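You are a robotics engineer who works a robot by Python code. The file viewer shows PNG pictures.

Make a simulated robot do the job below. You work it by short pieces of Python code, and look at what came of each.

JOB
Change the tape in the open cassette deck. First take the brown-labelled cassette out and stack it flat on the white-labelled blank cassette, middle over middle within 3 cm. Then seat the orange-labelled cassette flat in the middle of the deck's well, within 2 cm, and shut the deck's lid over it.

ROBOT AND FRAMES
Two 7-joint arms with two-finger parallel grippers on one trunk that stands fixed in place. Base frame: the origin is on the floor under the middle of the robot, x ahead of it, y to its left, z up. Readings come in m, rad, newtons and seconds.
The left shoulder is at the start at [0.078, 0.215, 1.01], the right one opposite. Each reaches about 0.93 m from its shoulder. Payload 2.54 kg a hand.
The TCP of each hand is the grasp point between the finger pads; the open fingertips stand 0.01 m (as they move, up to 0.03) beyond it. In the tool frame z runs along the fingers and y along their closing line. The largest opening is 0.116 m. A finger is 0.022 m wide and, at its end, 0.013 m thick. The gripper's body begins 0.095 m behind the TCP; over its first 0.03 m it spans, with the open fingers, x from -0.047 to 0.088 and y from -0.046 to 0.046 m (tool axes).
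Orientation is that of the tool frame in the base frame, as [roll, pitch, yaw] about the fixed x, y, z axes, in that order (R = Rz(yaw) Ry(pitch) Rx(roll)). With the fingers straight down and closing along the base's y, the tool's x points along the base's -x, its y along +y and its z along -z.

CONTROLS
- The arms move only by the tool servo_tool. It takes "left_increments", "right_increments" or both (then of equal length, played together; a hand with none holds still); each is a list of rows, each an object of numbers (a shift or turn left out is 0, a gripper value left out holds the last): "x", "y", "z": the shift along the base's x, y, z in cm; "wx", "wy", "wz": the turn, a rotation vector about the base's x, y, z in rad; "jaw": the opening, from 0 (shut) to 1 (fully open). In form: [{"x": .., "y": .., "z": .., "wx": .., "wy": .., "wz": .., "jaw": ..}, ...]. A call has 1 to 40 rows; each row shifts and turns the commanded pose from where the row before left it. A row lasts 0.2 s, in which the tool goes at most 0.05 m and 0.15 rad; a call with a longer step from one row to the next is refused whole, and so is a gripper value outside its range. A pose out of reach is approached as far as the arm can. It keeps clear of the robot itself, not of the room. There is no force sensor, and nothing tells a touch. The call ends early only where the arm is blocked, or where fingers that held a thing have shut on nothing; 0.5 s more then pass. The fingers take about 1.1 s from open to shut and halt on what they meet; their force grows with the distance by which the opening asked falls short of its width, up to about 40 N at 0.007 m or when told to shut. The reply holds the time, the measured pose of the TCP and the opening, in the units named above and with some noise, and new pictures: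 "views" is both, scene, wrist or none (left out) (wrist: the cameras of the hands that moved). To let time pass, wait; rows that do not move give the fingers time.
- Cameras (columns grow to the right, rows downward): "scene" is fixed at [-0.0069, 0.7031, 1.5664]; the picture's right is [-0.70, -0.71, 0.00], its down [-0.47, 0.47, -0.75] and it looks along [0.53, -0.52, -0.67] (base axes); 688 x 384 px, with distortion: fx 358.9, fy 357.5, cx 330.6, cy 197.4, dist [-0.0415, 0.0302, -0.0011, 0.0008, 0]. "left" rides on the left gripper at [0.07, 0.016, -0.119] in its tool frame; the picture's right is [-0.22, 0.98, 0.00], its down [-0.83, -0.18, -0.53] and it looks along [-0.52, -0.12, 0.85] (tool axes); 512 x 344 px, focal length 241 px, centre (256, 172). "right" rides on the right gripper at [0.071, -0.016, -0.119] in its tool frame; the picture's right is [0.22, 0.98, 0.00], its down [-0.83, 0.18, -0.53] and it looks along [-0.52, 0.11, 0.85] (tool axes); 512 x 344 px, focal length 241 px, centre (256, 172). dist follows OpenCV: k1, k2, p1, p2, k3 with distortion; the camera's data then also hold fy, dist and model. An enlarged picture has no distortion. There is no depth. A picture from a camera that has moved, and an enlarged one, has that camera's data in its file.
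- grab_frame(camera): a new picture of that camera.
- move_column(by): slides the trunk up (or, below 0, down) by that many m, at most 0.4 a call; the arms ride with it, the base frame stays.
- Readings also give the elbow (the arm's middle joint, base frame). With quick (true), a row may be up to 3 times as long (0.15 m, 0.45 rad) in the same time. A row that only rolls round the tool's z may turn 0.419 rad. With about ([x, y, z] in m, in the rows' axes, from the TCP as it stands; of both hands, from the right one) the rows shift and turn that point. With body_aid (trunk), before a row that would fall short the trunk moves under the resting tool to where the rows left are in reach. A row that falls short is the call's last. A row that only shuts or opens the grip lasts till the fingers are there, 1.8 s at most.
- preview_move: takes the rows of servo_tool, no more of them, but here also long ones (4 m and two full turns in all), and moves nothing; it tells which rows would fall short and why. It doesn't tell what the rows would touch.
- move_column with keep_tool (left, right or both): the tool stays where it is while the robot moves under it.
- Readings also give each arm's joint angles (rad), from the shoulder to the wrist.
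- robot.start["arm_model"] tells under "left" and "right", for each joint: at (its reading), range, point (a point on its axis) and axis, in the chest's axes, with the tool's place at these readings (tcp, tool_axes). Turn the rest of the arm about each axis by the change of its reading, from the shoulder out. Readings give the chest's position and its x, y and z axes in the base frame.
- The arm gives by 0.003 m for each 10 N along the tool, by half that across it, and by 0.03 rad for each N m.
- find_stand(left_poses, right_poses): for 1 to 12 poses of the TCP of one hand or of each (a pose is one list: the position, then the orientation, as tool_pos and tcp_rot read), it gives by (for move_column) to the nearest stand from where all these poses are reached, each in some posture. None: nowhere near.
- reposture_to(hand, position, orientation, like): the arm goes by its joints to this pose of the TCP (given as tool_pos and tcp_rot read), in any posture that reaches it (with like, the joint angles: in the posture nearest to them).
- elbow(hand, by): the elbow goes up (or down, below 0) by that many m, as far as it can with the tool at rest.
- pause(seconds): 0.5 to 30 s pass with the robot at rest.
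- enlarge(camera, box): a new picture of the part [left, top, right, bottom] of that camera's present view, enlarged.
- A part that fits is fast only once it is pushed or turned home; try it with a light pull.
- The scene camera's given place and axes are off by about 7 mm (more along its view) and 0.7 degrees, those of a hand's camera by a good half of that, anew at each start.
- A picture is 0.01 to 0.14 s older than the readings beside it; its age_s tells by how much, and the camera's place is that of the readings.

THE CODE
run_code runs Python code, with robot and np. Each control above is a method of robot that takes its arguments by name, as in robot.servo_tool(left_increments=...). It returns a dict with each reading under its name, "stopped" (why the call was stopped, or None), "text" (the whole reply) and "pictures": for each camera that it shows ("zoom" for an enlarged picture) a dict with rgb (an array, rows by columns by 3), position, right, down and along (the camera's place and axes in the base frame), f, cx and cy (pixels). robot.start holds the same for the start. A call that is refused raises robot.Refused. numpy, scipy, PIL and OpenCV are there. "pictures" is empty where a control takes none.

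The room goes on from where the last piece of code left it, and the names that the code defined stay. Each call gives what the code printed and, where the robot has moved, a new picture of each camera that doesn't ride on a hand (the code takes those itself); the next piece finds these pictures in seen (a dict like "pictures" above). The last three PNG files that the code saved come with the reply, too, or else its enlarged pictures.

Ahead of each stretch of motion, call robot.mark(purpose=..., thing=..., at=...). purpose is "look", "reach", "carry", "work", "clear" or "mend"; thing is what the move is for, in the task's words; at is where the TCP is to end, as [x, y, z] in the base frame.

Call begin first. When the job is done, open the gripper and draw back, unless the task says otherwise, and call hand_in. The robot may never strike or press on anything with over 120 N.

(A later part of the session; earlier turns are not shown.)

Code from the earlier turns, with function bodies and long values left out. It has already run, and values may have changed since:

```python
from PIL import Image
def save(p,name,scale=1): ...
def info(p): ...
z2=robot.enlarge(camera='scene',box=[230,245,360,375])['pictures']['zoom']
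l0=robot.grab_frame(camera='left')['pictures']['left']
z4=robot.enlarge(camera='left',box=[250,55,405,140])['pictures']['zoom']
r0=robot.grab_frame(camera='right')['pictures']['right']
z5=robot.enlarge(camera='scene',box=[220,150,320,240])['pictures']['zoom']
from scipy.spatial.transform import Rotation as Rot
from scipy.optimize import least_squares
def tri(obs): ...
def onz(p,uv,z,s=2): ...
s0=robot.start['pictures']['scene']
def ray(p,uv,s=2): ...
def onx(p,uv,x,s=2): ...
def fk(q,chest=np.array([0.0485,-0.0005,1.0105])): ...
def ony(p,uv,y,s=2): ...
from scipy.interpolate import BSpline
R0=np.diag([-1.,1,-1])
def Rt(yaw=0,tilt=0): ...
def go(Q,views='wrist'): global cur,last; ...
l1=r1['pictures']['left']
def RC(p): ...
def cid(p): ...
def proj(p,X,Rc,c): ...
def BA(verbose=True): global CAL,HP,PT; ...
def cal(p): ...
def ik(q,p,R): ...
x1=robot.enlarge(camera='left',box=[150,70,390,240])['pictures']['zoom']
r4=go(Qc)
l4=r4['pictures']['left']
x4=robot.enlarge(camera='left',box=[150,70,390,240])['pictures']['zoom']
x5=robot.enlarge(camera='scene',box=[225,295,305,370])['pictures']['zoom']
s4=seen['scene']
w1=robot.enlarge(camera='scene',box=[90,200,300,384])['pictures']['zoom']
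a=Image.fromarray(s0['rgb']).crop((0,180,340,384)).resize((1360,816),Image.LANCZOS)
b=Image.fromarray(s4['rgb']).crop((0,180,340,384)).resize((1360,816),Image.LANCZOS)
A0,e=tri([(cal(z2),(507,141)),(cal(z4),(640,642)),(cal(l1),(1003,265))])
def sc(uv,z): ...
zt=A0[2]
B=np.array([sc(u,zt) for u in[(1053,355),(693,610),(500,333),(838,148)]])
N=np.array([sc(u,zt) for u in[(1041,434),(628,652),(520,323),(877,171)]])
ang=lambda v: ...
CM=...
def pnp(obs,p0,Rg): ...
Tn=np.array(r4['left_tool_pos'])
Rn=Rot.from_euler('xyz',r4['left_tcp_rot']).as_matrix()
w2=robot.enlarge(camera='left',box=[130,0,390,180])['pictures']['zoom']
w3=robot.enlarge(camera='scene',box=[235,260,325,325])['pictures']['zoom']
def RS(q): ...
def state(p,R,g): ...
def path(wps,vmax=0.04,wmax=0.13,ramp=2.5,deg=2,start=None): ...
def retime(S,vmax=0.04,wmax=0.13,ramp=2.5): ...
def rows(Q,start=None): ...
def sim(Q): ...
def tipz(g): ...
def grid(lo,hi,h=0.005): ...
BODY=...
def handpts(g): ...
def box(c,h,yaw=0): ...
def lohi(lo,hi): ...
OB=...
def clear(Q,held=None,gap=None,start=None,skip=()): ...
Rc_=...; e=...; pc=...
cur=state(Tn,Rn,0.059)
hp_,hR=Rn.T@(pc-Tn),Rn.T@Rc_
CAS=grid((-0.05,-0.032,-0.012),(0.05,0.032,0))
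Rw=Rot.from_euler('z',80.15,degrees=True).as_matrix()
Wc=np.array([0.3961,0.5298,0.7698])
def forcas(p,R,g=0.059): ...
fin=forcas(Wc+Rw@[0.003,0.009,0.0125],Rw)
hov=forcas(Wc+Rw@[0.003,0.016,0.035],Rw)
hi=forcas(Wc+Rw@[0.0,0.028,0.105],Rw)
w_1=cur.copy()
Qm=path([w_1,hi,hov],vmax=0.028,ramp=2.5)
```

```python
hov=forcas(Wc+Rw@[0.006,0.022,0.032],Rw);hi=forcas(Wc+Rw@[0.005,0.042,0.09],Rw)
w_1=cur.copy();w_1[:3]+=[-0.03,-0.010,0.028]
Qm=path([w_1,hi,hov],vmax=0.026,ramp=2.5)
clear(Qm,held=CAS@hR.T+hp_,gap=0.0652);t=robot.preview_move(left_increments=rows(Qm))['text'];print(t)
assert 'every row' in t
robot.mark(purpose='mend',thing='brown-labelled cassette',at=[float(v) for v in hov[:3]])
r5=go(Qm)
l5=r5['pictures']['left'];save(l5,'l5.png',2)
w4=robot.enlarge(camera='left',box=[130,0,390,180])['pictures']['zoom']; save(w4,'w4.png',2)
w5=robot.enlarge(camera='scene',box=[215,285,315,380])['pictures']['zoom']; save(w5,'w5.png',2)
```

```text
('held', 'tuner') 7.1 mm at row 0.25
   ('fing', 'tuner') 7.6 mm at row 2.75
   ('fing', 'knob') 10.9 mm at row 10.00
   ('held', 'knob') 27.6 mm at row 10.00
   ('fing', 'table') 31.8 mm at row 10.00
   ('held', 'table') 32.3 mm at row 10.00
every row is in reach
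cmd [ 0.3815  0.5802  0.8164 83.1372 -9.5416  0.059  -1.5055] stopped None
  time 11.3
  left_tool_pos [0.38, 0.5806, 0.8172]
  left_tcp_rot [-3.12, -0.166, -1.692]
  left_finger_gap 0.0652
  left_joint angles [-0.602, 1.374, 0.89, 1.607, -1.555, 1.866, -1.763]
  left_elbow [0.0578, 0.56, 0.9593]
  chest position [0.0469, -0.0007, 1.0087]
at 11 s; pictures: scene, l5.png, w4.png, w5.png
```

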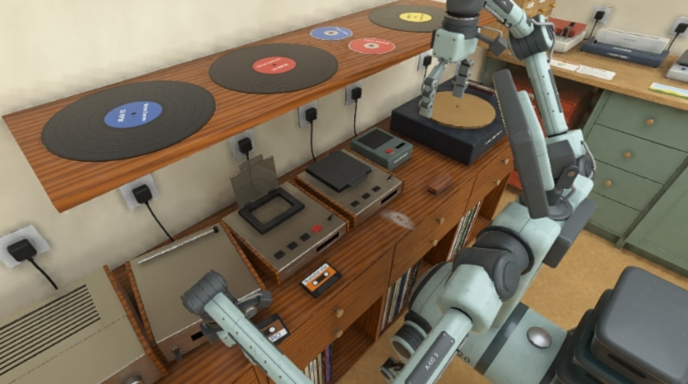

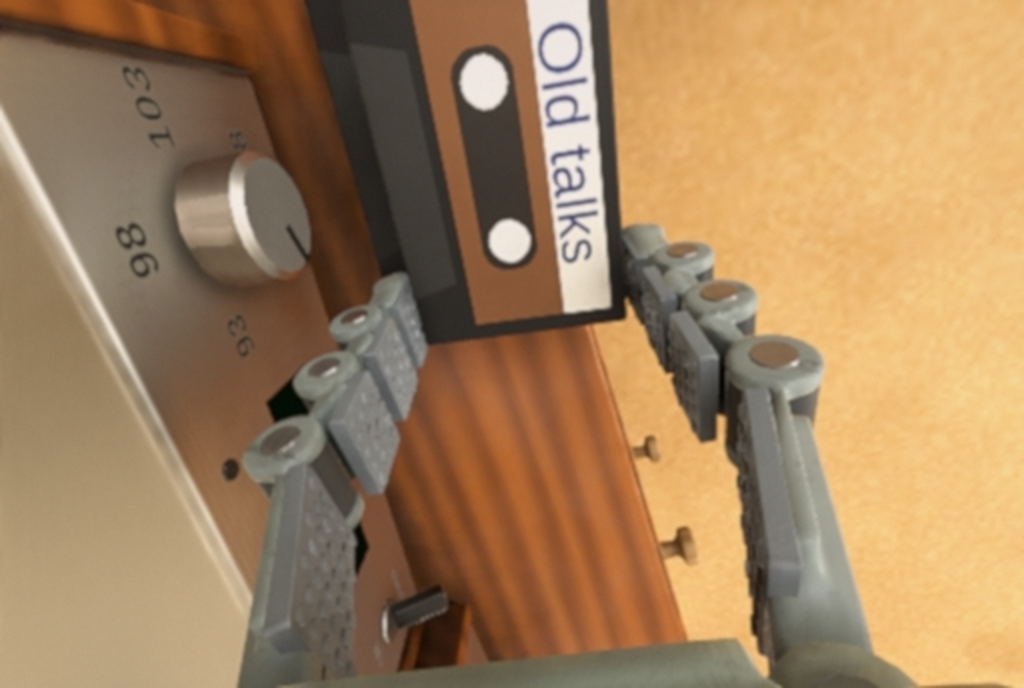

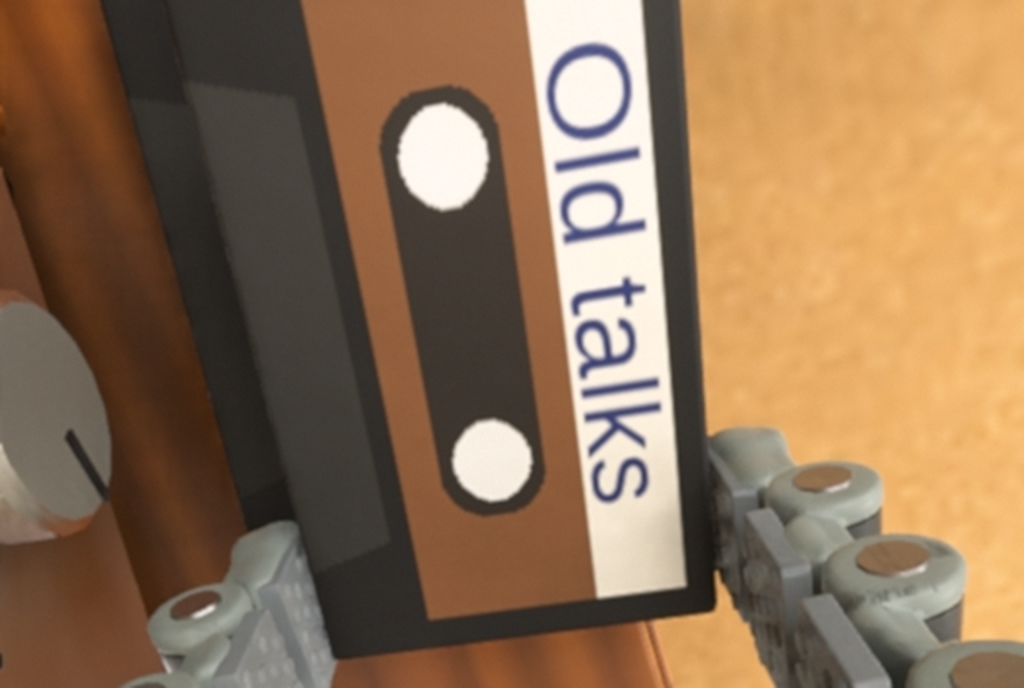

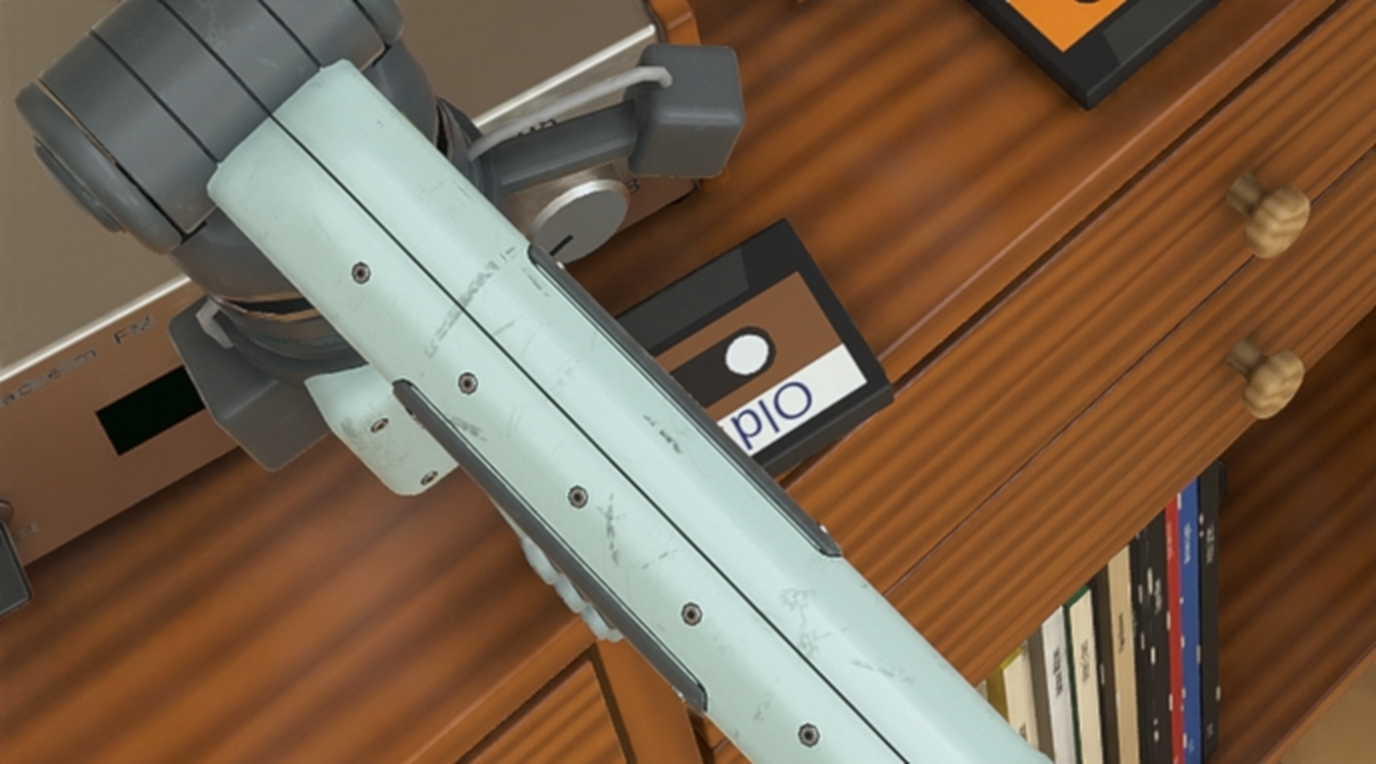

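```python
rr=robot.grab_frame(camera='left');print(rr['text']);print(info(l5),info(w4))
pc2,Rc2,e=pnp([(w4,'hubF',(443.5,157)),(w4,'hubB',(492,461)),(w4,'lBL',(686,586)),(w4,'lBR',(428,620)),(w4,'mB',(596,598))],[0.38,0.54,0.8],Rw);print(pc2,Rot.from_matrix(Rc2).as_euler('xyz',degrees=True),e)
pc3,Rc3,e=pnp([(w4,'hubF',(443.5,157)),(w4,'hubB',(492,461)),(w4,'lBL',(686,586)),(w4,'lBR',(428,620)),(w4,'mB',(596,598)),(w5,'hubF',(747,354)),(w5,'lFL',(867,380)),(w5,'lFR',(798,271))],[0.38,0.54,0.8],Rw);print(pc3,Rot.from_matrix(Rc3).as_euler('xyz',degrees=True),e)
print('rel white',Rw.T@(pc2-Wc))
print('pointer',tri([(cal(x5),(540,199)),(cal(x4),(606,494)),(cal(w4),(69,432))]),tri([(cal(x5),(497,234)),(cal(w4),(105,499))]))
print('white edge',[Rw.T@(onz(cal(w4),uv,0.7698)-Wc) for uv in[(104,0),(246,528)]])
```

```text
taken
{'position': array([0.356 , 0.534 , 0.9447]), 'right': array([-0.9433,  0.3275, -0.0547]), 'down': array([0.281 , 0.8753, 0.3937]), 'along': array([ 0.1768,  0.356 , -0.9176]), 'f': 240.6, 'cx': 256.0, 'cy': 172.0, 'age_s': 0.027} {'position': array([0.356 , 0.534 , 0.9447]), 'right': array([-0.9433,  0.3275, -0.0547]), 'down': array([0.281 , 0.8753, 0.3937]), 'along': array([ 0.1768,  0.356 , -0.9176]), 'f': 459.9, 'cx': 248.4, 'cy': 328.7, 'age_s': 0.027}
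[0.374  0.5416 0.8027] [-0.197   0.3461 79.7357] 0.2545890581638731
[0.3738 0.5419 0.8071] [ 0.2296  6.5152 79.4267] 1.5593551797858558
rel white [0.0078 0.0238 0.0329]
pointer (array([0.4345, 0.5364, 0.8098]), [np.float64(1.5), np.float64(0.4), np.float64(1.3)]) (array([0.4354, 0.5477, 0.8079]), [np.float64(1.3), np.float64(1.3)])
white edge [array([-0.0467, -0.0279,  0.    ]), array([ 0.0398, -0.0286,  0.    ])]
at 11 s; pictures: none, as the robot has not moved
```

```python
for n,uv in dict(topR=(303,0),topL=(642,0),BR=(428,620),BL=(686,586),trapF=(296,97),trapB=(391,540)).items():print(n,Rc2.T@(onz(cal(w4),uv,0.8027)-pc2))
for n,uv in dict(trapF=(305,172),trapB=(409,514)).items():print('ref',n,onz(cal(x1),uv,0.8414)-[0.6707,0.2887,0])
for n,uv in dict(hubF=(747,354),lFL=(867,380),lFR=(798,271)).items():print('scene',n,onz(cal(w5),uv,0.8027)-(pc2+Rc2@np.r_[CM[n],0]))
print(fk(r5['left_joint angles'],np.array(r5['chest position']))[0],r5['chest axes'])
```

```text
topR [-0.0405 -0.0145 -0.0003]
topL [-0.0334  0.0276 -0.0001]
BR [ 0.0442 -0.0143  0.0002]
BL [0.0442 0.027  0.0004]
trapF [-0.0304 -0.0179 -0.0002]
trapB [ 0.0302 -0.0176  0.0001]
ref trapF [-0.0299 -0.0176  0.8414]
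ref trapB [ 0.0307 -0.0179  0.8414]
scene hubF [ 0.0037 -0.0015 -0.0001]
scene lFL [ 0.0042 -0.0023 -0.0002]
scene lFR [ 0.0039 -0.002  -0.0003]
[0.3803 0.5807 0.8172] [[1.0, 0.0, 0.0], [0.0, 1.0, 0.0], [0.0, 0.0, 1.0]]
at 11 s; pictures: none, as the robot has not moved
```

```python
print('tuner face',[Rw.T@(onz(cal(l5),uv,0.854)-Wc) for uv in[(3,120),(250,606)]],'knob',Rw.T@(onz(cal(w4),(105,499),0.807)-Wc))
fin=cur.copy();fin[:3]+=Rw@[-0.0035,-0.0115,-0.0208]
a=fin.copy();a[2]+=0.008
Qm=path([a,fin],vmax=0.009,ramp=1.5)
clear(Qm,held=CAS@hR.T+hp_,gap=0.074)
robot.mark(purpose='carry',thing='brown-labelled cassette',at=[float(v) for v in fin[:3]])
r6=go(Qm)
l6=r6['pictures']['left'];save(l6,'l6.png',2)
w6=robot.enlarge(camera='left',box=[130,0,390,180])['pictures']['zoom']; save(w6,'w6.png',2)
w7=robot.enlarge(camera='right',box=[400,85,490,160])['pictures']['zoom']; save(w7,'w7.png',2)
```

```text
tuner face [array([-0.0154, -0.0549,  0.0842]), array([ 0.1039, -0.0567,  0.0842])] knob [ 0.024  -0.0348  0.0372]
   ('fing', 'knob') 6.0 mm at row 3.50
   ('fing', 'tuner') 7.3 mm at row 4.00
   ('held', 'table') 11.5 mm at row 4.00
   ('fing', 'table') 12.8 mm at row 4.00
   ('held', 'knob') 20.1 mm at row 2.50
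   ('held', 'tuner') 33.3 mm at row 4.00
cmd [ 0.3922  0.5748  0.7956 83.1372 -9.5416  0.059  -1.5055] stopped None
  time 12.5
  left_tool_pos [0.3925, 0.576, 0.7987]
  left_tcp_rot [-3.112, -0.17, -1.696]
  left_finger_gap 0.0652
  left_joint angles [-0.613, 1.389, 0.829, 1.6, -1.541, 1.787, -1.761]
  left_elbow [0.0624, 0.5626, 0.9618]
  chest position [0.0467, -0.0008, 1.0087]
at 13 s; pictures: scene, l6.png, w6.png, w7.png
```

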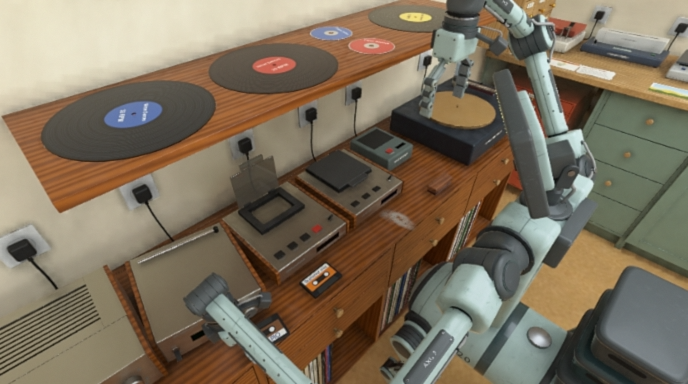

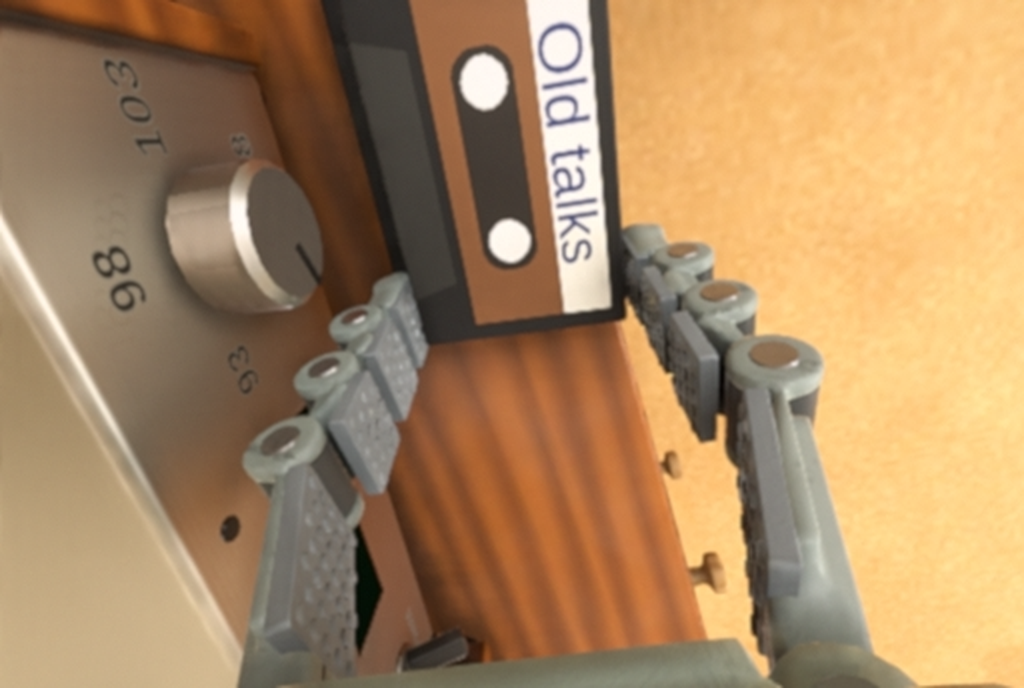

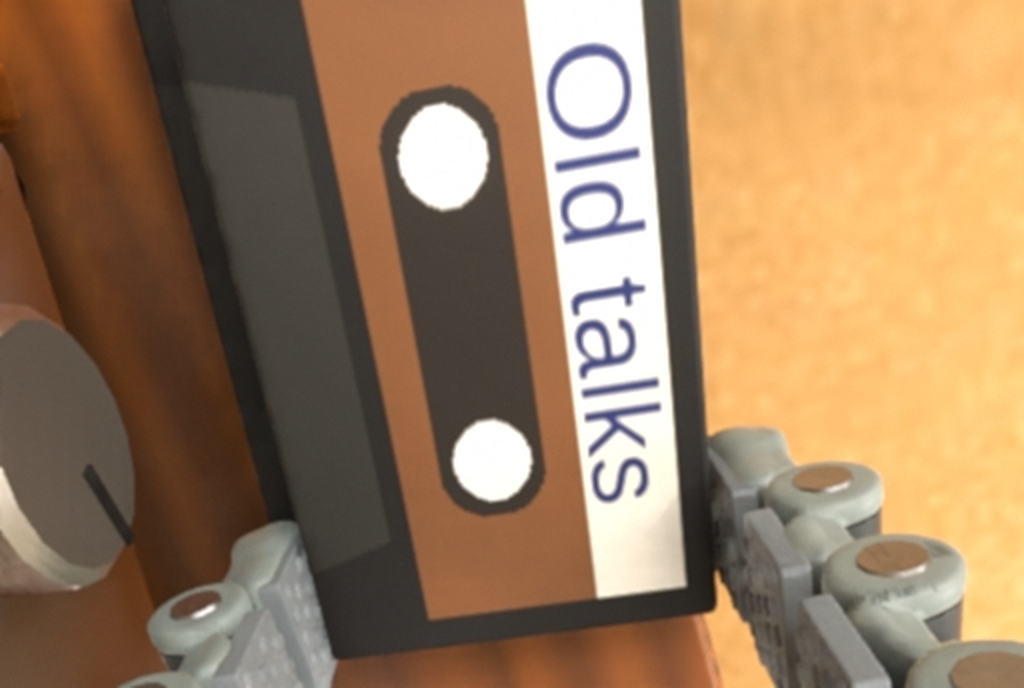

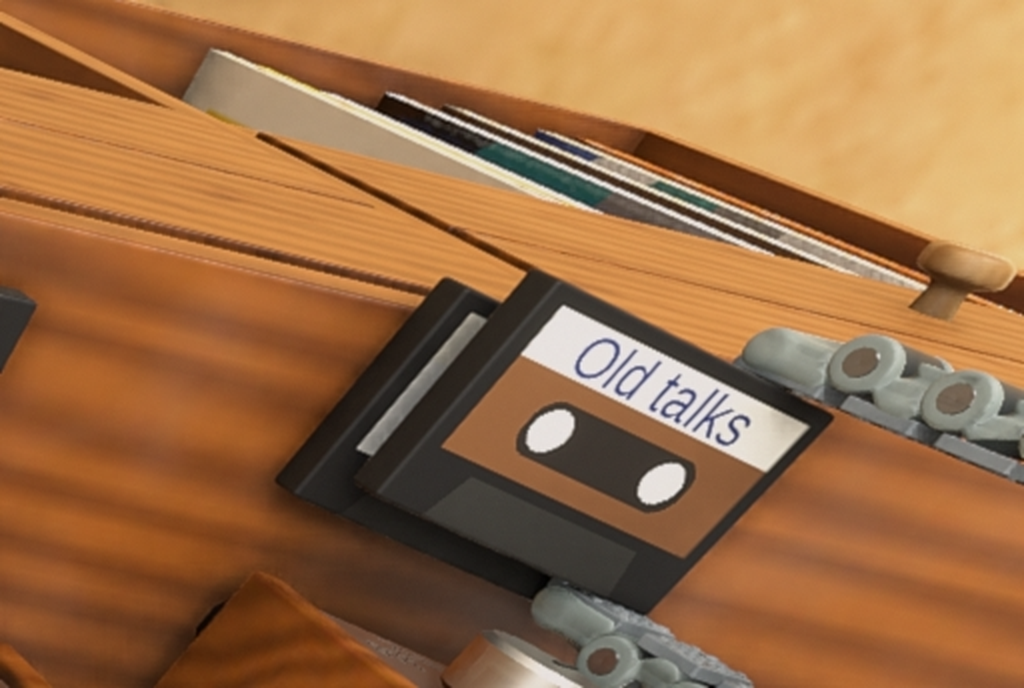

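```python
robot.mark(purpose='clear',thing='brown-labelled cassette',at=[0.3922,0.5748,0.798])
a=cur.copy();a[2]+=0.0024;a[5]=0.073
r7=go([a,a])
w8=robot.enlarge(camera='right',box=[400,85,490,160])['pictures']['zoom']; save(w8,'w8.png',2)
l7=r7['pictures']['left'];save(l7,'l7.png',2)
g=0.073
nrm=np.array([np.cos(np.radians(-10.4)),np.sin(np.radians(-10.4)),0])
cheek=np.array([0.4425,0.4837,0])
pre=cheek-nrm*(g/2+0.021+0.014)+[0,0.002,0.834]
up=cur.copy();up[:3]+=[-0.001,0.005,0.04]
Qp=path([up,(0.355,0.56,0.842,82,-5,g,-0.5),(0.355,0.51,0.838,81,0,g,0),(*pre,81,0,g,0)],vmax=0.025,ramp=2.5)
sim(Qp);clear(Qp);print(robot.preview_move(left_increments=rows(Qp))['text'])
```

```text
cmd [ 0.3922  0.5748  0.798  83.1372 -9.5416  0.073  -1.5055] stopped None
  time 13.4
  left_tool_pos [0.391, 0.5779, 0.7991]
  left_tcp_rot [-3.112, -0.17, -1.696]
  left_finger_gap 0.0728
  left_joint angles [-0.609, 1.389, 0.831, 1.6, -1.539, 1.792, -1.759]
  left_elbow [0.0625, 0.5642, 0.9599]
  chest position [0.0469, -0.0007, 1.0086]
[ 0.392  0.576  0.805 83.132 -9.52   0.073 -1.501] q [-0.61  1.39  0.84  1.61 -1.54  1.8  -1.75] el [0.062 0.562 0.964] wr [0.39  0.615 1.037]
[ 0.39   0.576  0.82  83.075 -9.293  0.073 -1.451] q [-0.59  1.4   0.87  1.61 -1.54  1.85 -1.75] el [0.063 0.562 0.965] wr [0.388 0.615 1.052]
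[ 0.378  0.573  0.838 82.733 -7.926  0.073 -1.148] q [-0.58  1.37  0.92  1.66 -1.57  1.92 -1.72] el [0.059 0.561 0.959] wr [0.378 0.605 1.071]
[ 0.361  0.559  0.841 82.105 -5.333  0.073 -0.627] q [-0.58  1.32  0.97  1.77 -1.62  1.98 -1.68] el [0.048 0.557 0.944] wr [0.362 0.581 1.075]
[ 0.355  0.538  0.84  81.553 -2.762  0.073 -0.277] q [-0.58  1.29  0.98  1.88 -1.64  1.99 -1.61] el [0.044 0.556 0.938] wr [0.356 0.549 1.075]
[ 0.358  0.516  0.838 81.156 -0.779  0.073 -0.078] q [-0.59  1.31  0.95  1.96 -1.64  1.97 -1.53] el [0.046 0.557 0.942] wr [0.359 0.519 1.073]
[ 0.366  0.503  0.835 81.017 -0.084  0.073 -0.008] q [-0.59  1.34  0.92  1.98 -1.63  1.93 -1.49] el [0.053 0.559 0.95 ] wr [0.367 0.504 1.07 ]
[ 0.372  0.499  0.834 81.     0.     0.073  0.   ] q [-0.59  1.36  0.9   1.98 -1.62  1.91 -1.47] el [0.057 0.56  0.956] wr [0.372 0.499 1.069]
   ('fing', 'knob') 4.0 mm at row 2.75
   ('fing', 'tuner') 7.9 mm at row 0.25
   ('fing', 'table') 16.8 mm at row 0.25
every row is in reach
at 13 s; pictures: scene, w8.png, l7.png
```

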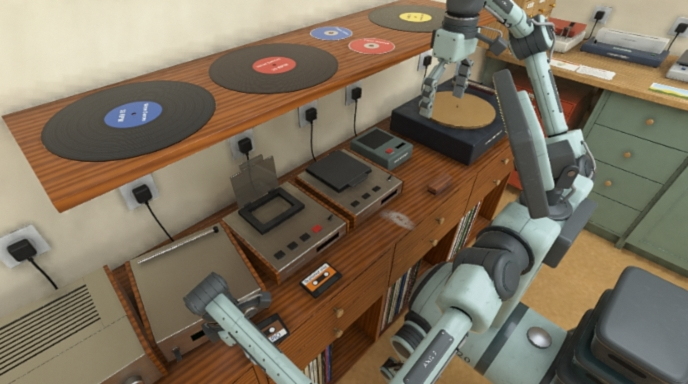

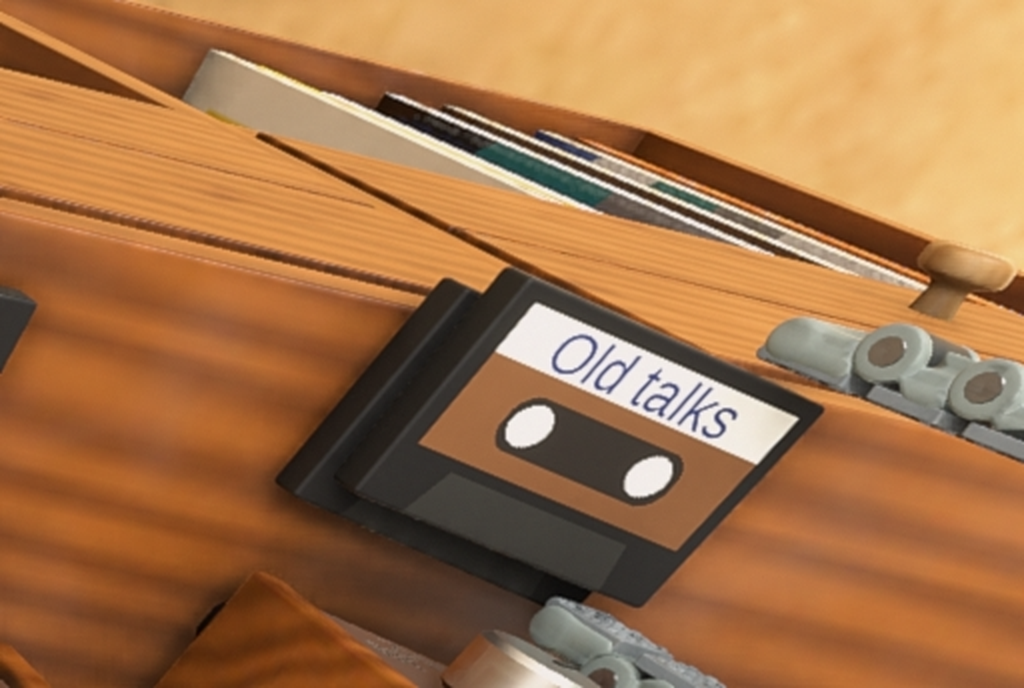

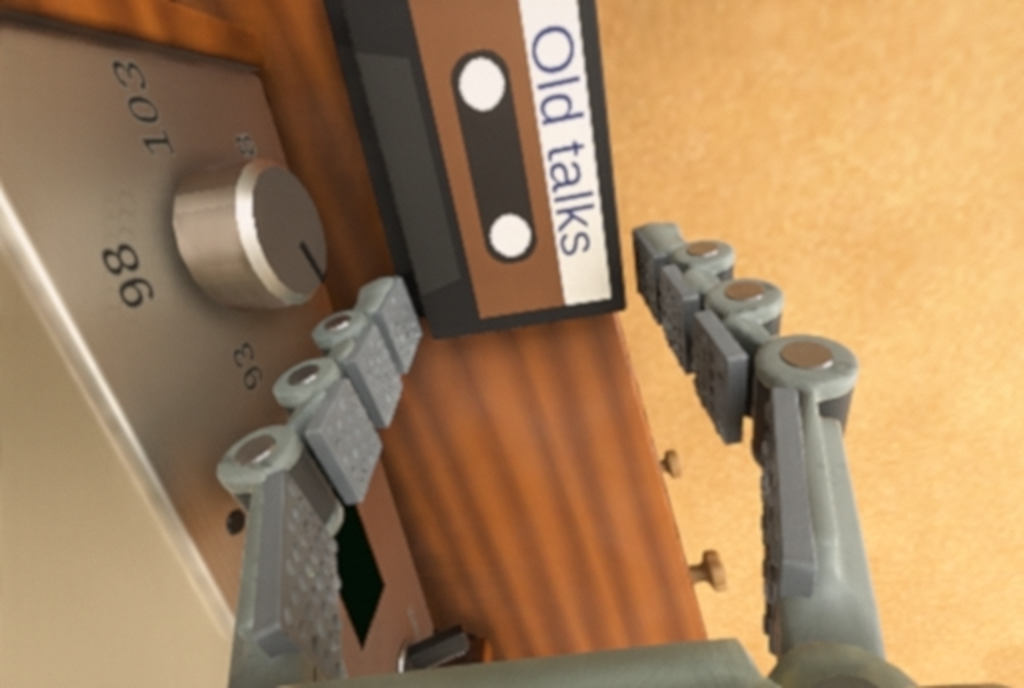

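```python
pb,Rb_,e=pnp([(l7,'hubF',(482,84)),(l7,'hubB',(510,236)),(l7,'lBL',(612,297)),(l7,'lBR',(480,318)),(l7,'mB',(566,305))],[0.38,0.54,0.78],Rw);print(pb,Rot.from_matrix(Rb_).as_euler('xyz',degrees=True),e,Rw.T@(pb-Wc))
up=cur.copy();up[:3]+=[-0.001,0.011,0.04]
Qp=path([up,(0.353,0.57,0.842,82,-5,g,-0.5),(0.353,0.51,0.838,81,0,g,0),(*pre,81,0,g,0)],vmax=0.027,ramp=2.5)
clear(Qp)
robot.mark(purpose='mend',thing='tuner that was knocked askew',at=[float(v) for v in pre])
r8=go(Qp)
l8=r8['pictures']['left'];save(l8,'l8.png',2)
w9=robot.enlarge(camera='right',box=[375,95,495,190])['pictures']['zoom']; save(w9,'w9.png',2)
```

```text
[0.3864 0.5354 0.7791] [ 0.44   -2.4451 81.8326] 0.44217108724286414 [0.0039 0.0105 0.0093]
   ('fing', 'knob') 6.4 mm at row 0.25
   ('fing', 'tuner') 8.0 mm at row 0.25
   ('fing', 'table') 16.8 mm at row 0.25
cmd [ 0.3722  0.4986  0.834  81.      0.      0.073   0.    ] stopped None
  time 15.5
  left_tool_pos [0.3715, 0.499, 0.835]
  left_tcp_rot [3.138, 0.001, -1.723]
  left_finger_gap 0.0728
  left_joint angles [-0.677, 1.379, 0.972, 1.972, -1.602, 1.894, -1.471]
  left_elbow [0.0526, 0.5615, 0.9616]
  chest position [0.0486, 0.0002, 1.0112]
at 15 s; pictures: scene, l8.png, w9.png
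```

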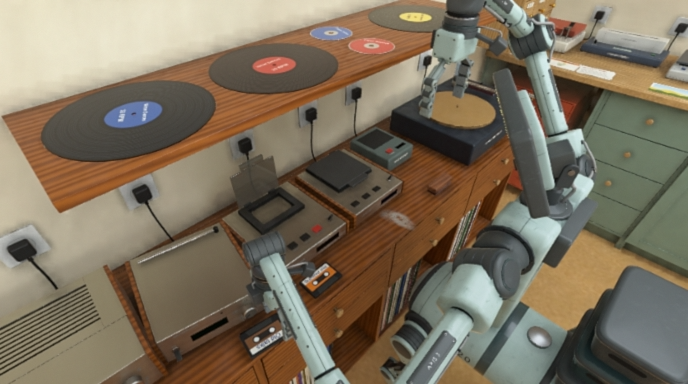

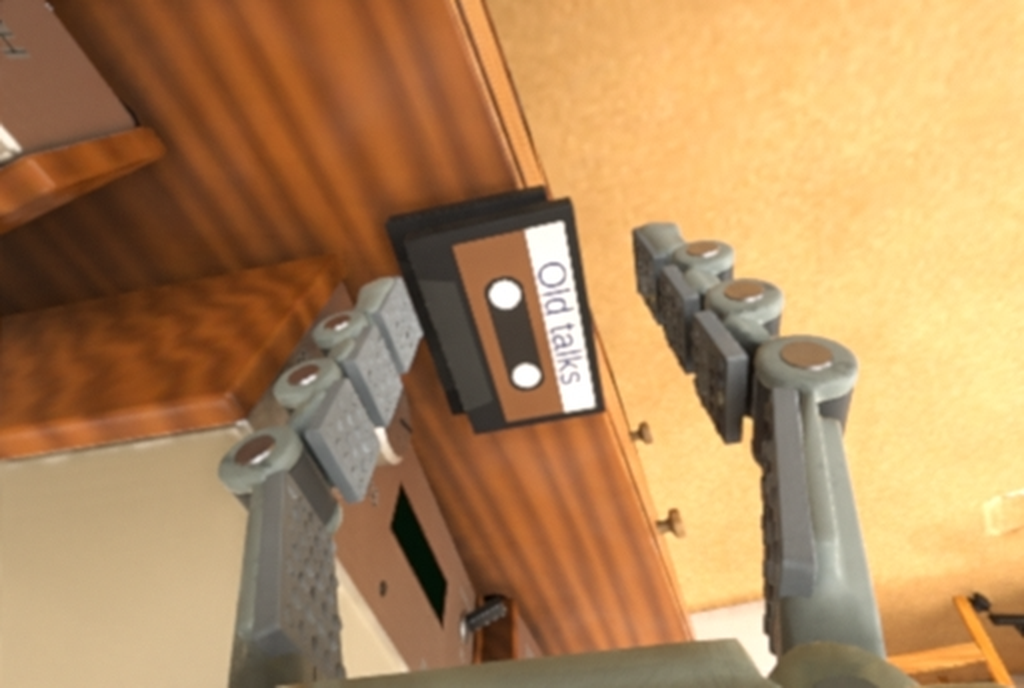

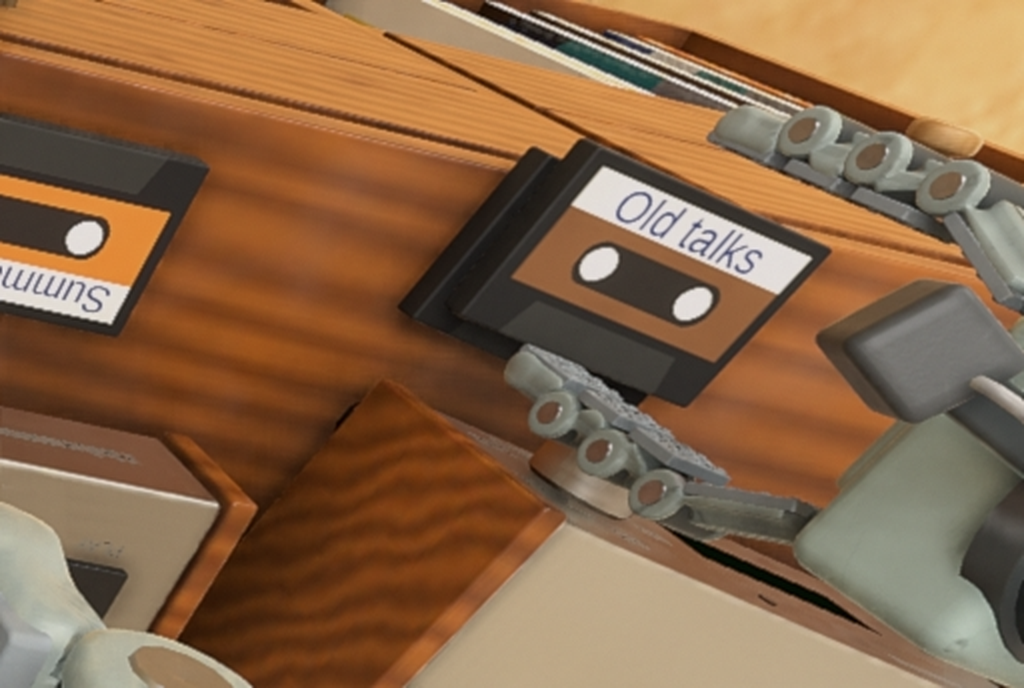

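```python
Tn=np.array(r8['left_tool_pos']);Rn=Rot.from_euler('xyz',r8['left_tcp_rot']).as_matrix()
ck=[onz(cal(l8),uv,0.856) for uv in[(228,391),(248,416)]];print(ck,[Rn.T@(c-Tn) for c in ck])
m=Rn.T@(np.mean(ck,0)-Tn);print(m)
pb,Rb_,e=pnp([(l8,'hubF',(505,294)),(l8,'hubB',(525.5,376)),(l8,'lBL',(596,407)),(l8,'lBR',(506,422)),(l8,'lFL',(563,221)),(l8,'lFR',(452,245))],[0.38,0.54,0.78],Rw);print(pb,Rot.from_matrix(Rb_).as_euler('xyz',degrees=True),e,Rw.T@(pb-Wc))
assert abs(m[0])<0.006 and -0.078<m[1]<-0.062
c0=cur[:3]+nrm*(-m[1]-0.0565);c1=c0+[0.041,-0.032,0]
Qp=path([(*c0,81,0,g,0),(*c1,88,0,g,0)],vmax=0.008,ramp=1.5,deg=1)
clear(Qp,skip=('tuner','knob'))
robot.mark(purpose='mend',thing='tuner that was knocked askew',at=[float(v) for v in c1])
r9=go(Qp)
l9=r9['pictures']['left'];save(l9,'l9.png',2)
v1=robot.enlarge(camera='scene',box=[90,200,300,384])['pictures']['zoom']; save(v1,'v1.png',2)
```

```text
[array([0.4416, 0.4811, 0.856 ]), array([0.4421, 0.4895, 0.856 ])] [array([ 0.007 , -0.0719, -0.0213]), array([-0.0014, -0.0712, -0.0213])]
[ 0.0028 -0.0716 -0.0213]
[0.3861 0.5363 0.7807] [ 0.8336  0.2412 81.4786] 0.34754120744532957 [0.0047 0.0109 0.0109]
   ('fing', 'deck') 28.2 mm at row 10.00
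cmd [ 0.428   0.4639  0.834  88.      0.      0.073   0.    ] stopped None
  time 18.0
  left_tool_pos [0.4295, 0.465, 0.8361]
  left_tcp_rot [-3.14, 0.002, -1.604]
  left_finger_gap 0.0735
  left_joint angles [-0.705, 1.609, 0.857, 1.897, -1.496, 1.707, -1.246]
  left_elbow [0.1066, 0.5639, 1.0238]
  chest position [0.0484, -0.0001, 1.0112]
at 18 s; pictures: scene, l9.png, v1.png
```

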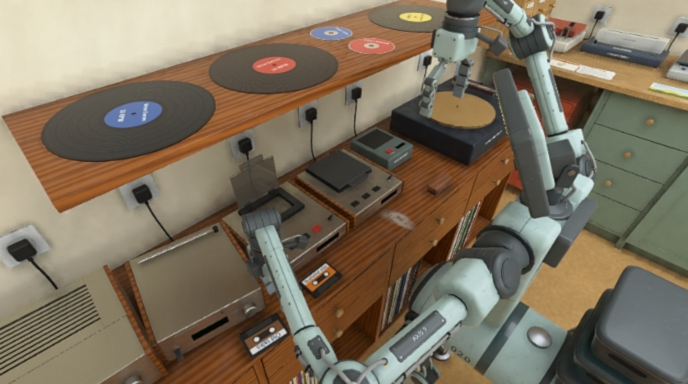

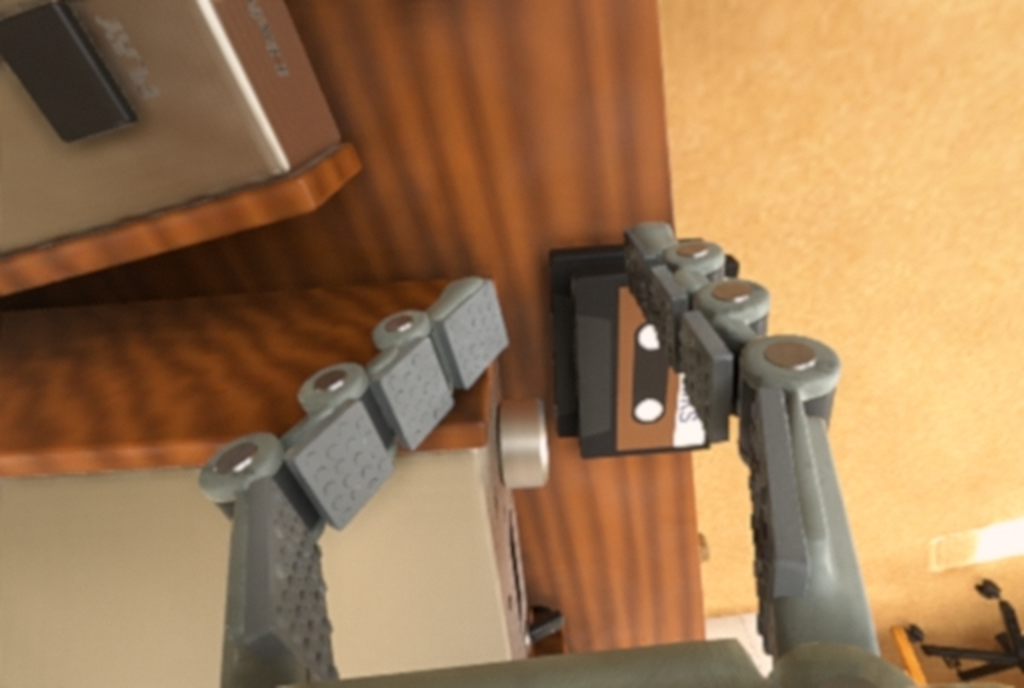

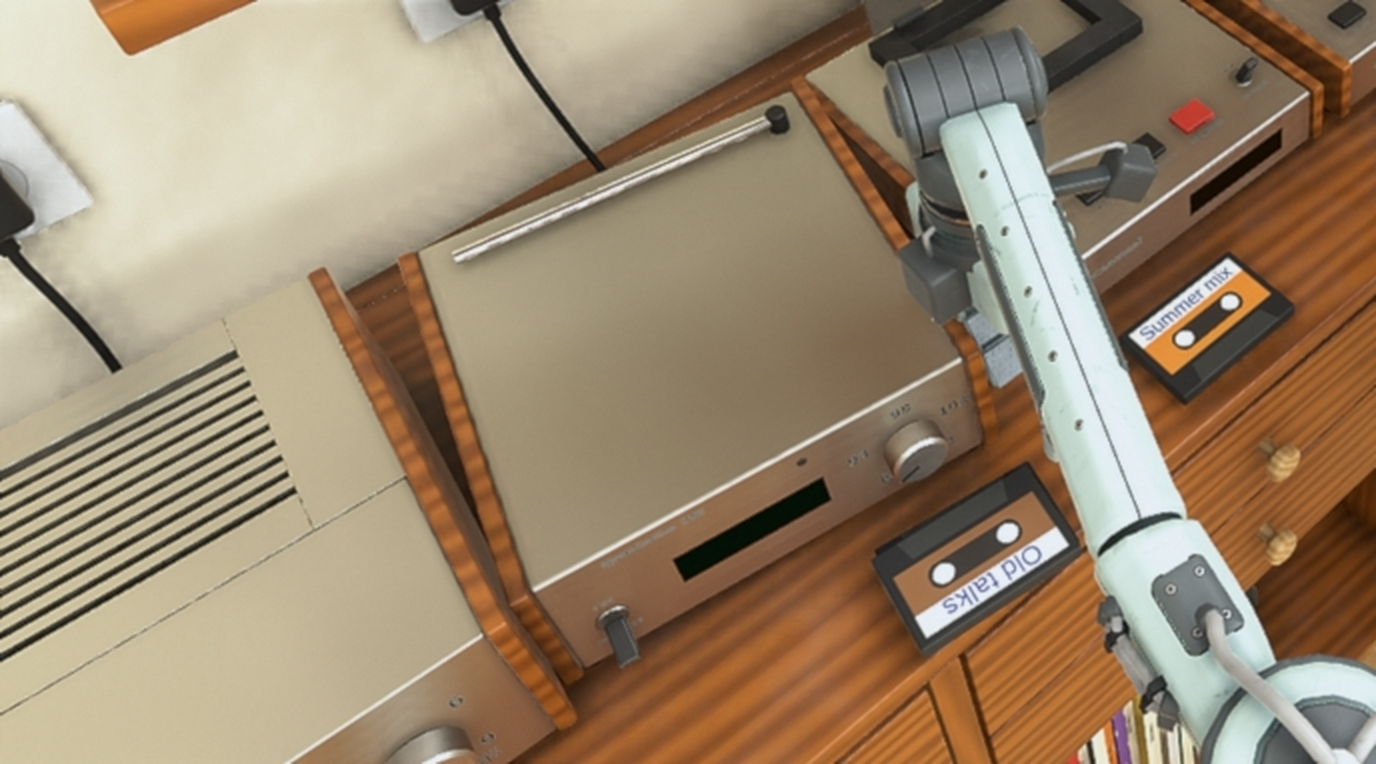

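```python
FR=onz(cal(l9),(479,452),0.854);print(FR,onz(cal(v1),(962,357),0.854))
OB['tuner']=box((0.5955,0.5813,0.807),(0.131,0.128,0.050),-10.1);OB['knob']=box((0.4475,0.530,0.813),(0.012,0.0165,0.0165),-10.1)
OB['stack']=box((0.391,0.533,0.77),(0.038,0.053,0.012),-9.5)
tan=np.array([-nrm[1],nrm[0],0])
fp=np.array([0.449,0.487,0.861])+tan*0.011
pre2=fp-nrm*0.023-tan*0.043
Qp=path([(0.422,0.445,0.845,82,0,g,0),(0.405,0.452,0.862,25,0,g,0),(*pre2,-10,0,g,0)],vmax=0.025,wmax=0.145,ramp=1.5)
sim(Qp);clear(Qp);clear(Qp[2:],start=Qp[1]);t=robot.preview_move(left_increments=rows(Qp))['text'];print(t)
```

```text
[0.4488 0.4932 0.854 ] [0.4511 0.4861 0.854 ]
[ 0.425  0.456  0.839 83.995  0.     0.073  0.   ] q [-0.7   1.61  0.86  1.92 -1.49  1.72 -1.29] el [0.106 0.564 1.023] wr [0.425 0.456 1.074]
[ 0.421  0.45   0.845 75.821  0.     0.073  0.   ] q [-0.69  1.6   0.87  1.95 -1.48  1.73 -1.41] el [0.105 0.564 1.023] wr [0.421 0.45  1.08 ]
[ 0.418  0.448  0.849 67.648  0.     0.073  0.   ] q [-0.68  1.6   0.88  1.96 -1.48  1.75 -1.55] el [0.104 0.564 1.022] wr [0.418 0.448 1.084]
[ 0.415  0.448  0.852 59.474  0.     0.073  0.   ] q [-0.67  1.59  0.89  1.96 -1.47  1.76 -1.69] el [0.102 0.564 1.02 ] wr [0.415 0.448 1.087]
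[ 0.413  0.449  0.854 51.301  0.     0.073  0.   ] q [-0.67  1.58  0.89  1.97 -1.47  1.78 -1.83] el [0.1   0.564 1.018] wr [0.413 0.449 1.089]
[ 0.411  0.45   0.856 43.127  0.     0.073  0.   ] q [-0.66  1.58  0.9   1.97 -1.47  1.79 -1.98] el [0.099 0.564 1.017] wr [0.411 0.45  1.091]
[ 0.411  0.451  0.858 34.954  0.     0.073  0.   ] q [-0.66  1.57  0.9   1.97 -1.47  1.79 -2.12] el [0.099 0.564 1.016] wr [0.411 0.451 1.093]
[ 0.411  0.452  0.859 26.78   0.     0.073  0.   ] q [-0.66  1.57  0.9   1.96 -1.47  1.8  -2.27] el [0.099 0.564 1.016] wr [0.411 0.452 1.094]
[ 0.412  0.454  0.86  18.607  0.     0.073  0.   ] q [-0.66  1.58  0.9   1.96 -1.47  1.8  -2.42] el [0.099 0.564 1.017] wr [0.412 0.454 1.095]
[ 0.413  0.455  0.861 10.434  0.     0.073  0.   ] q [-0.66  1.58  0.9   1.95 -1.47  1.79 -2.56] el [0.1   0.564 1.018] wr [0.413 0.455 1.096]
[0.416 0.457 0.861 2.26  0.    0.073 0.   ] q [-0.66  1.59  0.9   1.94 -1.47  1.79 -2.71] el [0.102 0.564 1.02 ] wr [0.416 0.457 1.096]
[ 0.419  0.459  0.861 -5.913  0.     0.073  0.   ] q [-0.66  1.6   0.9   1.92 -1.47  1.78 -2.86] el [0.103 0.564 1.022] wr [0.419 0.459 1.096]
[  0.421   0.46    0.861 -10.      0.      0.073   0.   ] q [-0.67  1.6   0.9   1.92 -1.47  1.78 -2.94] el [0.105 0.564 1.024] wr [0.421 0.46  1.096]
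   ('fing', 'tuner') -0.7 mm at row 0.25
   ('fing', 'knob') 10.2 mm at row 13.00
   ('fing', 'deck') 17.6 mm at row 1.75
   ('fing', 'stack') 28.5 mm at row 0.25
   ('fing', 'tuner') 7.4 mm at row 11.00
   ('fing', 'knob') 10.2 mm at row 11.00
   ('fing', 'deck') 19.2 mm at row 0.25
every row is in reach
at 18 s; pictures: scene
```

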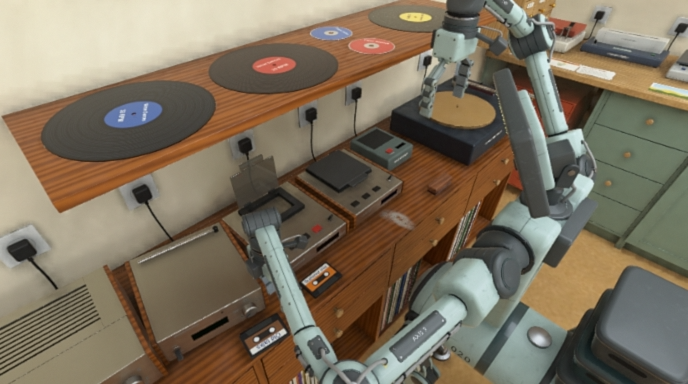

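```python
pre2=np.array([0.424,0.461,0.861])
Qp=path([(0.422,0.445,0.845,82,0,g,0),(0.405,0.452,0.862,30,0,g,0),(*pre2,0,0,g,0)],vmax=0.025,wmax=0.145,ramp=1.5)
robot.mark(purpose='mend',thing='tuner that was knocked askew',at=[0.478,0.435,0.861])
r10=go(Qp)
l10=r10['pictures']['left'];save(l10,'l10.png',2)
v2=robot.enlarge(camera='scene',box=[215,265,305,345])['pictures']['zoom']; save(v2,'v2.png',2)
```

```text
cmd [0.424 0.461 0.861 0.    0.    0.073 0.   ] stopped None
  time 20.7
  left_tool_pos [0.4249, 0.4617, 0.862]
  left_tcp_rot [-3.136, -0.002, 3.141]
  left_finger_gap 0.0729
  left_joint angles [-0.593, 1.62, 0.815, 1.894, -1.456, 1.766, -2.775]
  left_elbow [0.107, 0.5651, 1.0319]
  chest position [0.0486, 0.0002, 1.0112]
at 21 s; pictures: scene, l10.png, v2.png
```

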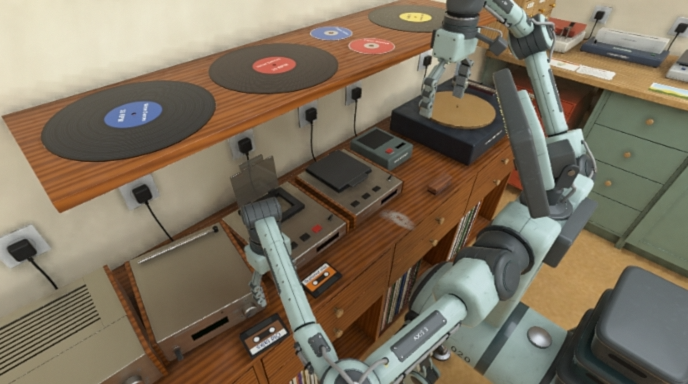

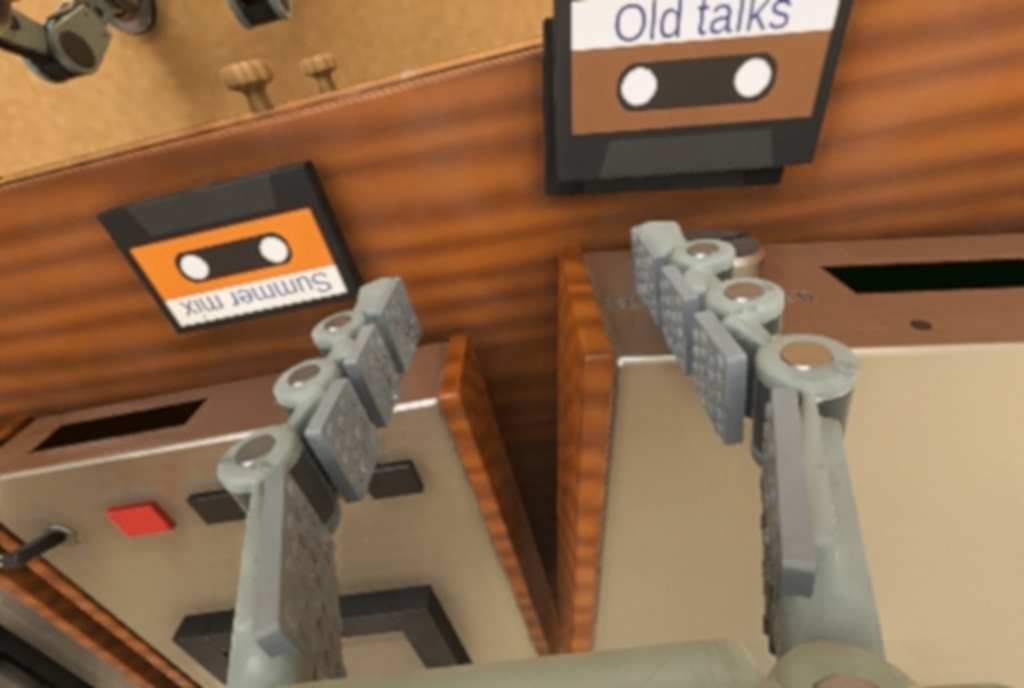

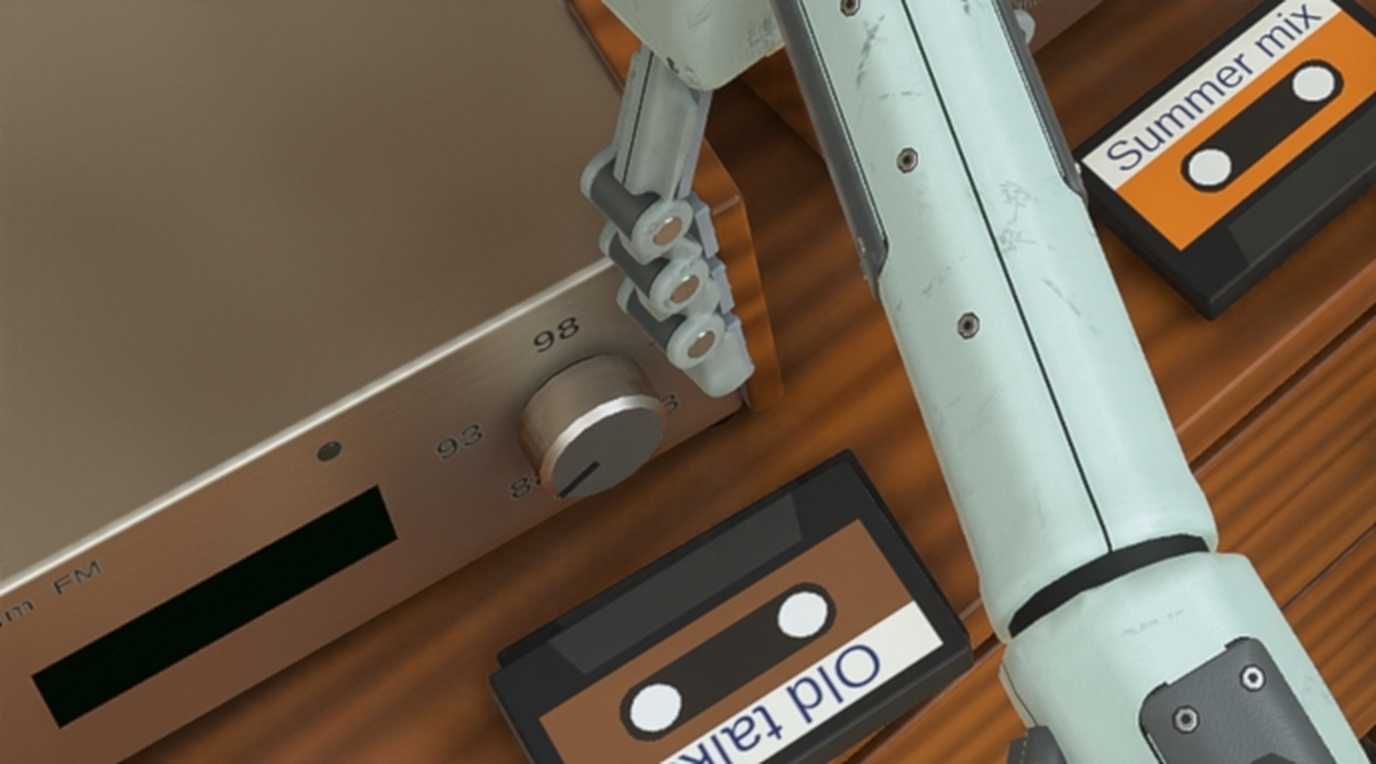

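```python
print(onz(cal(l10),(617,361),0.854))
Qp=path([(0.4405,0.456,0.861,0,0,g,0),(0.481,0.431,0.861,0,0,g,0)],vmax=0.008,ramp=1.5,deg=1)
clear(Qp,skip=('tuner',))
r11=go(Qp)
l11=r11['pictures']['left'];save(l11,'l11.png',2)
v3=robot.enlarge(camera='scene',box=[90,200,300,384])['pictures']['zoom']; save(v3,'v3.png',2)
```

```text
[0.4487 0.4862 0.854 ]
   ('fing', 'knob') 8.2 mm at row 0.25
   ('fing', 'deck') 17.0 mm at row 8.25
   ('fing', 'keys') 20.6 mm at row 10.00
cmd [0.481 0.431 0.861 0.    0.    0.073 0.   ] stopped None
  time 23.1
  left_tool_pos [0.4768, 0.4314, 0.8617]
  left_tcp_rot [-3.141, -0.011, -3.126]
  left_finger_gap 0.0729
  left_joint angles [-0.77, 1.834, 0.873, 1.782, -1.363, 1.625, -2.716]
  left_elbow [0.1614, 0.5515, 1.0789]
  chest position [0.0475, 0.0001, 1.01]
at 23 s; pictures: scene, l11.png, v3.png
```

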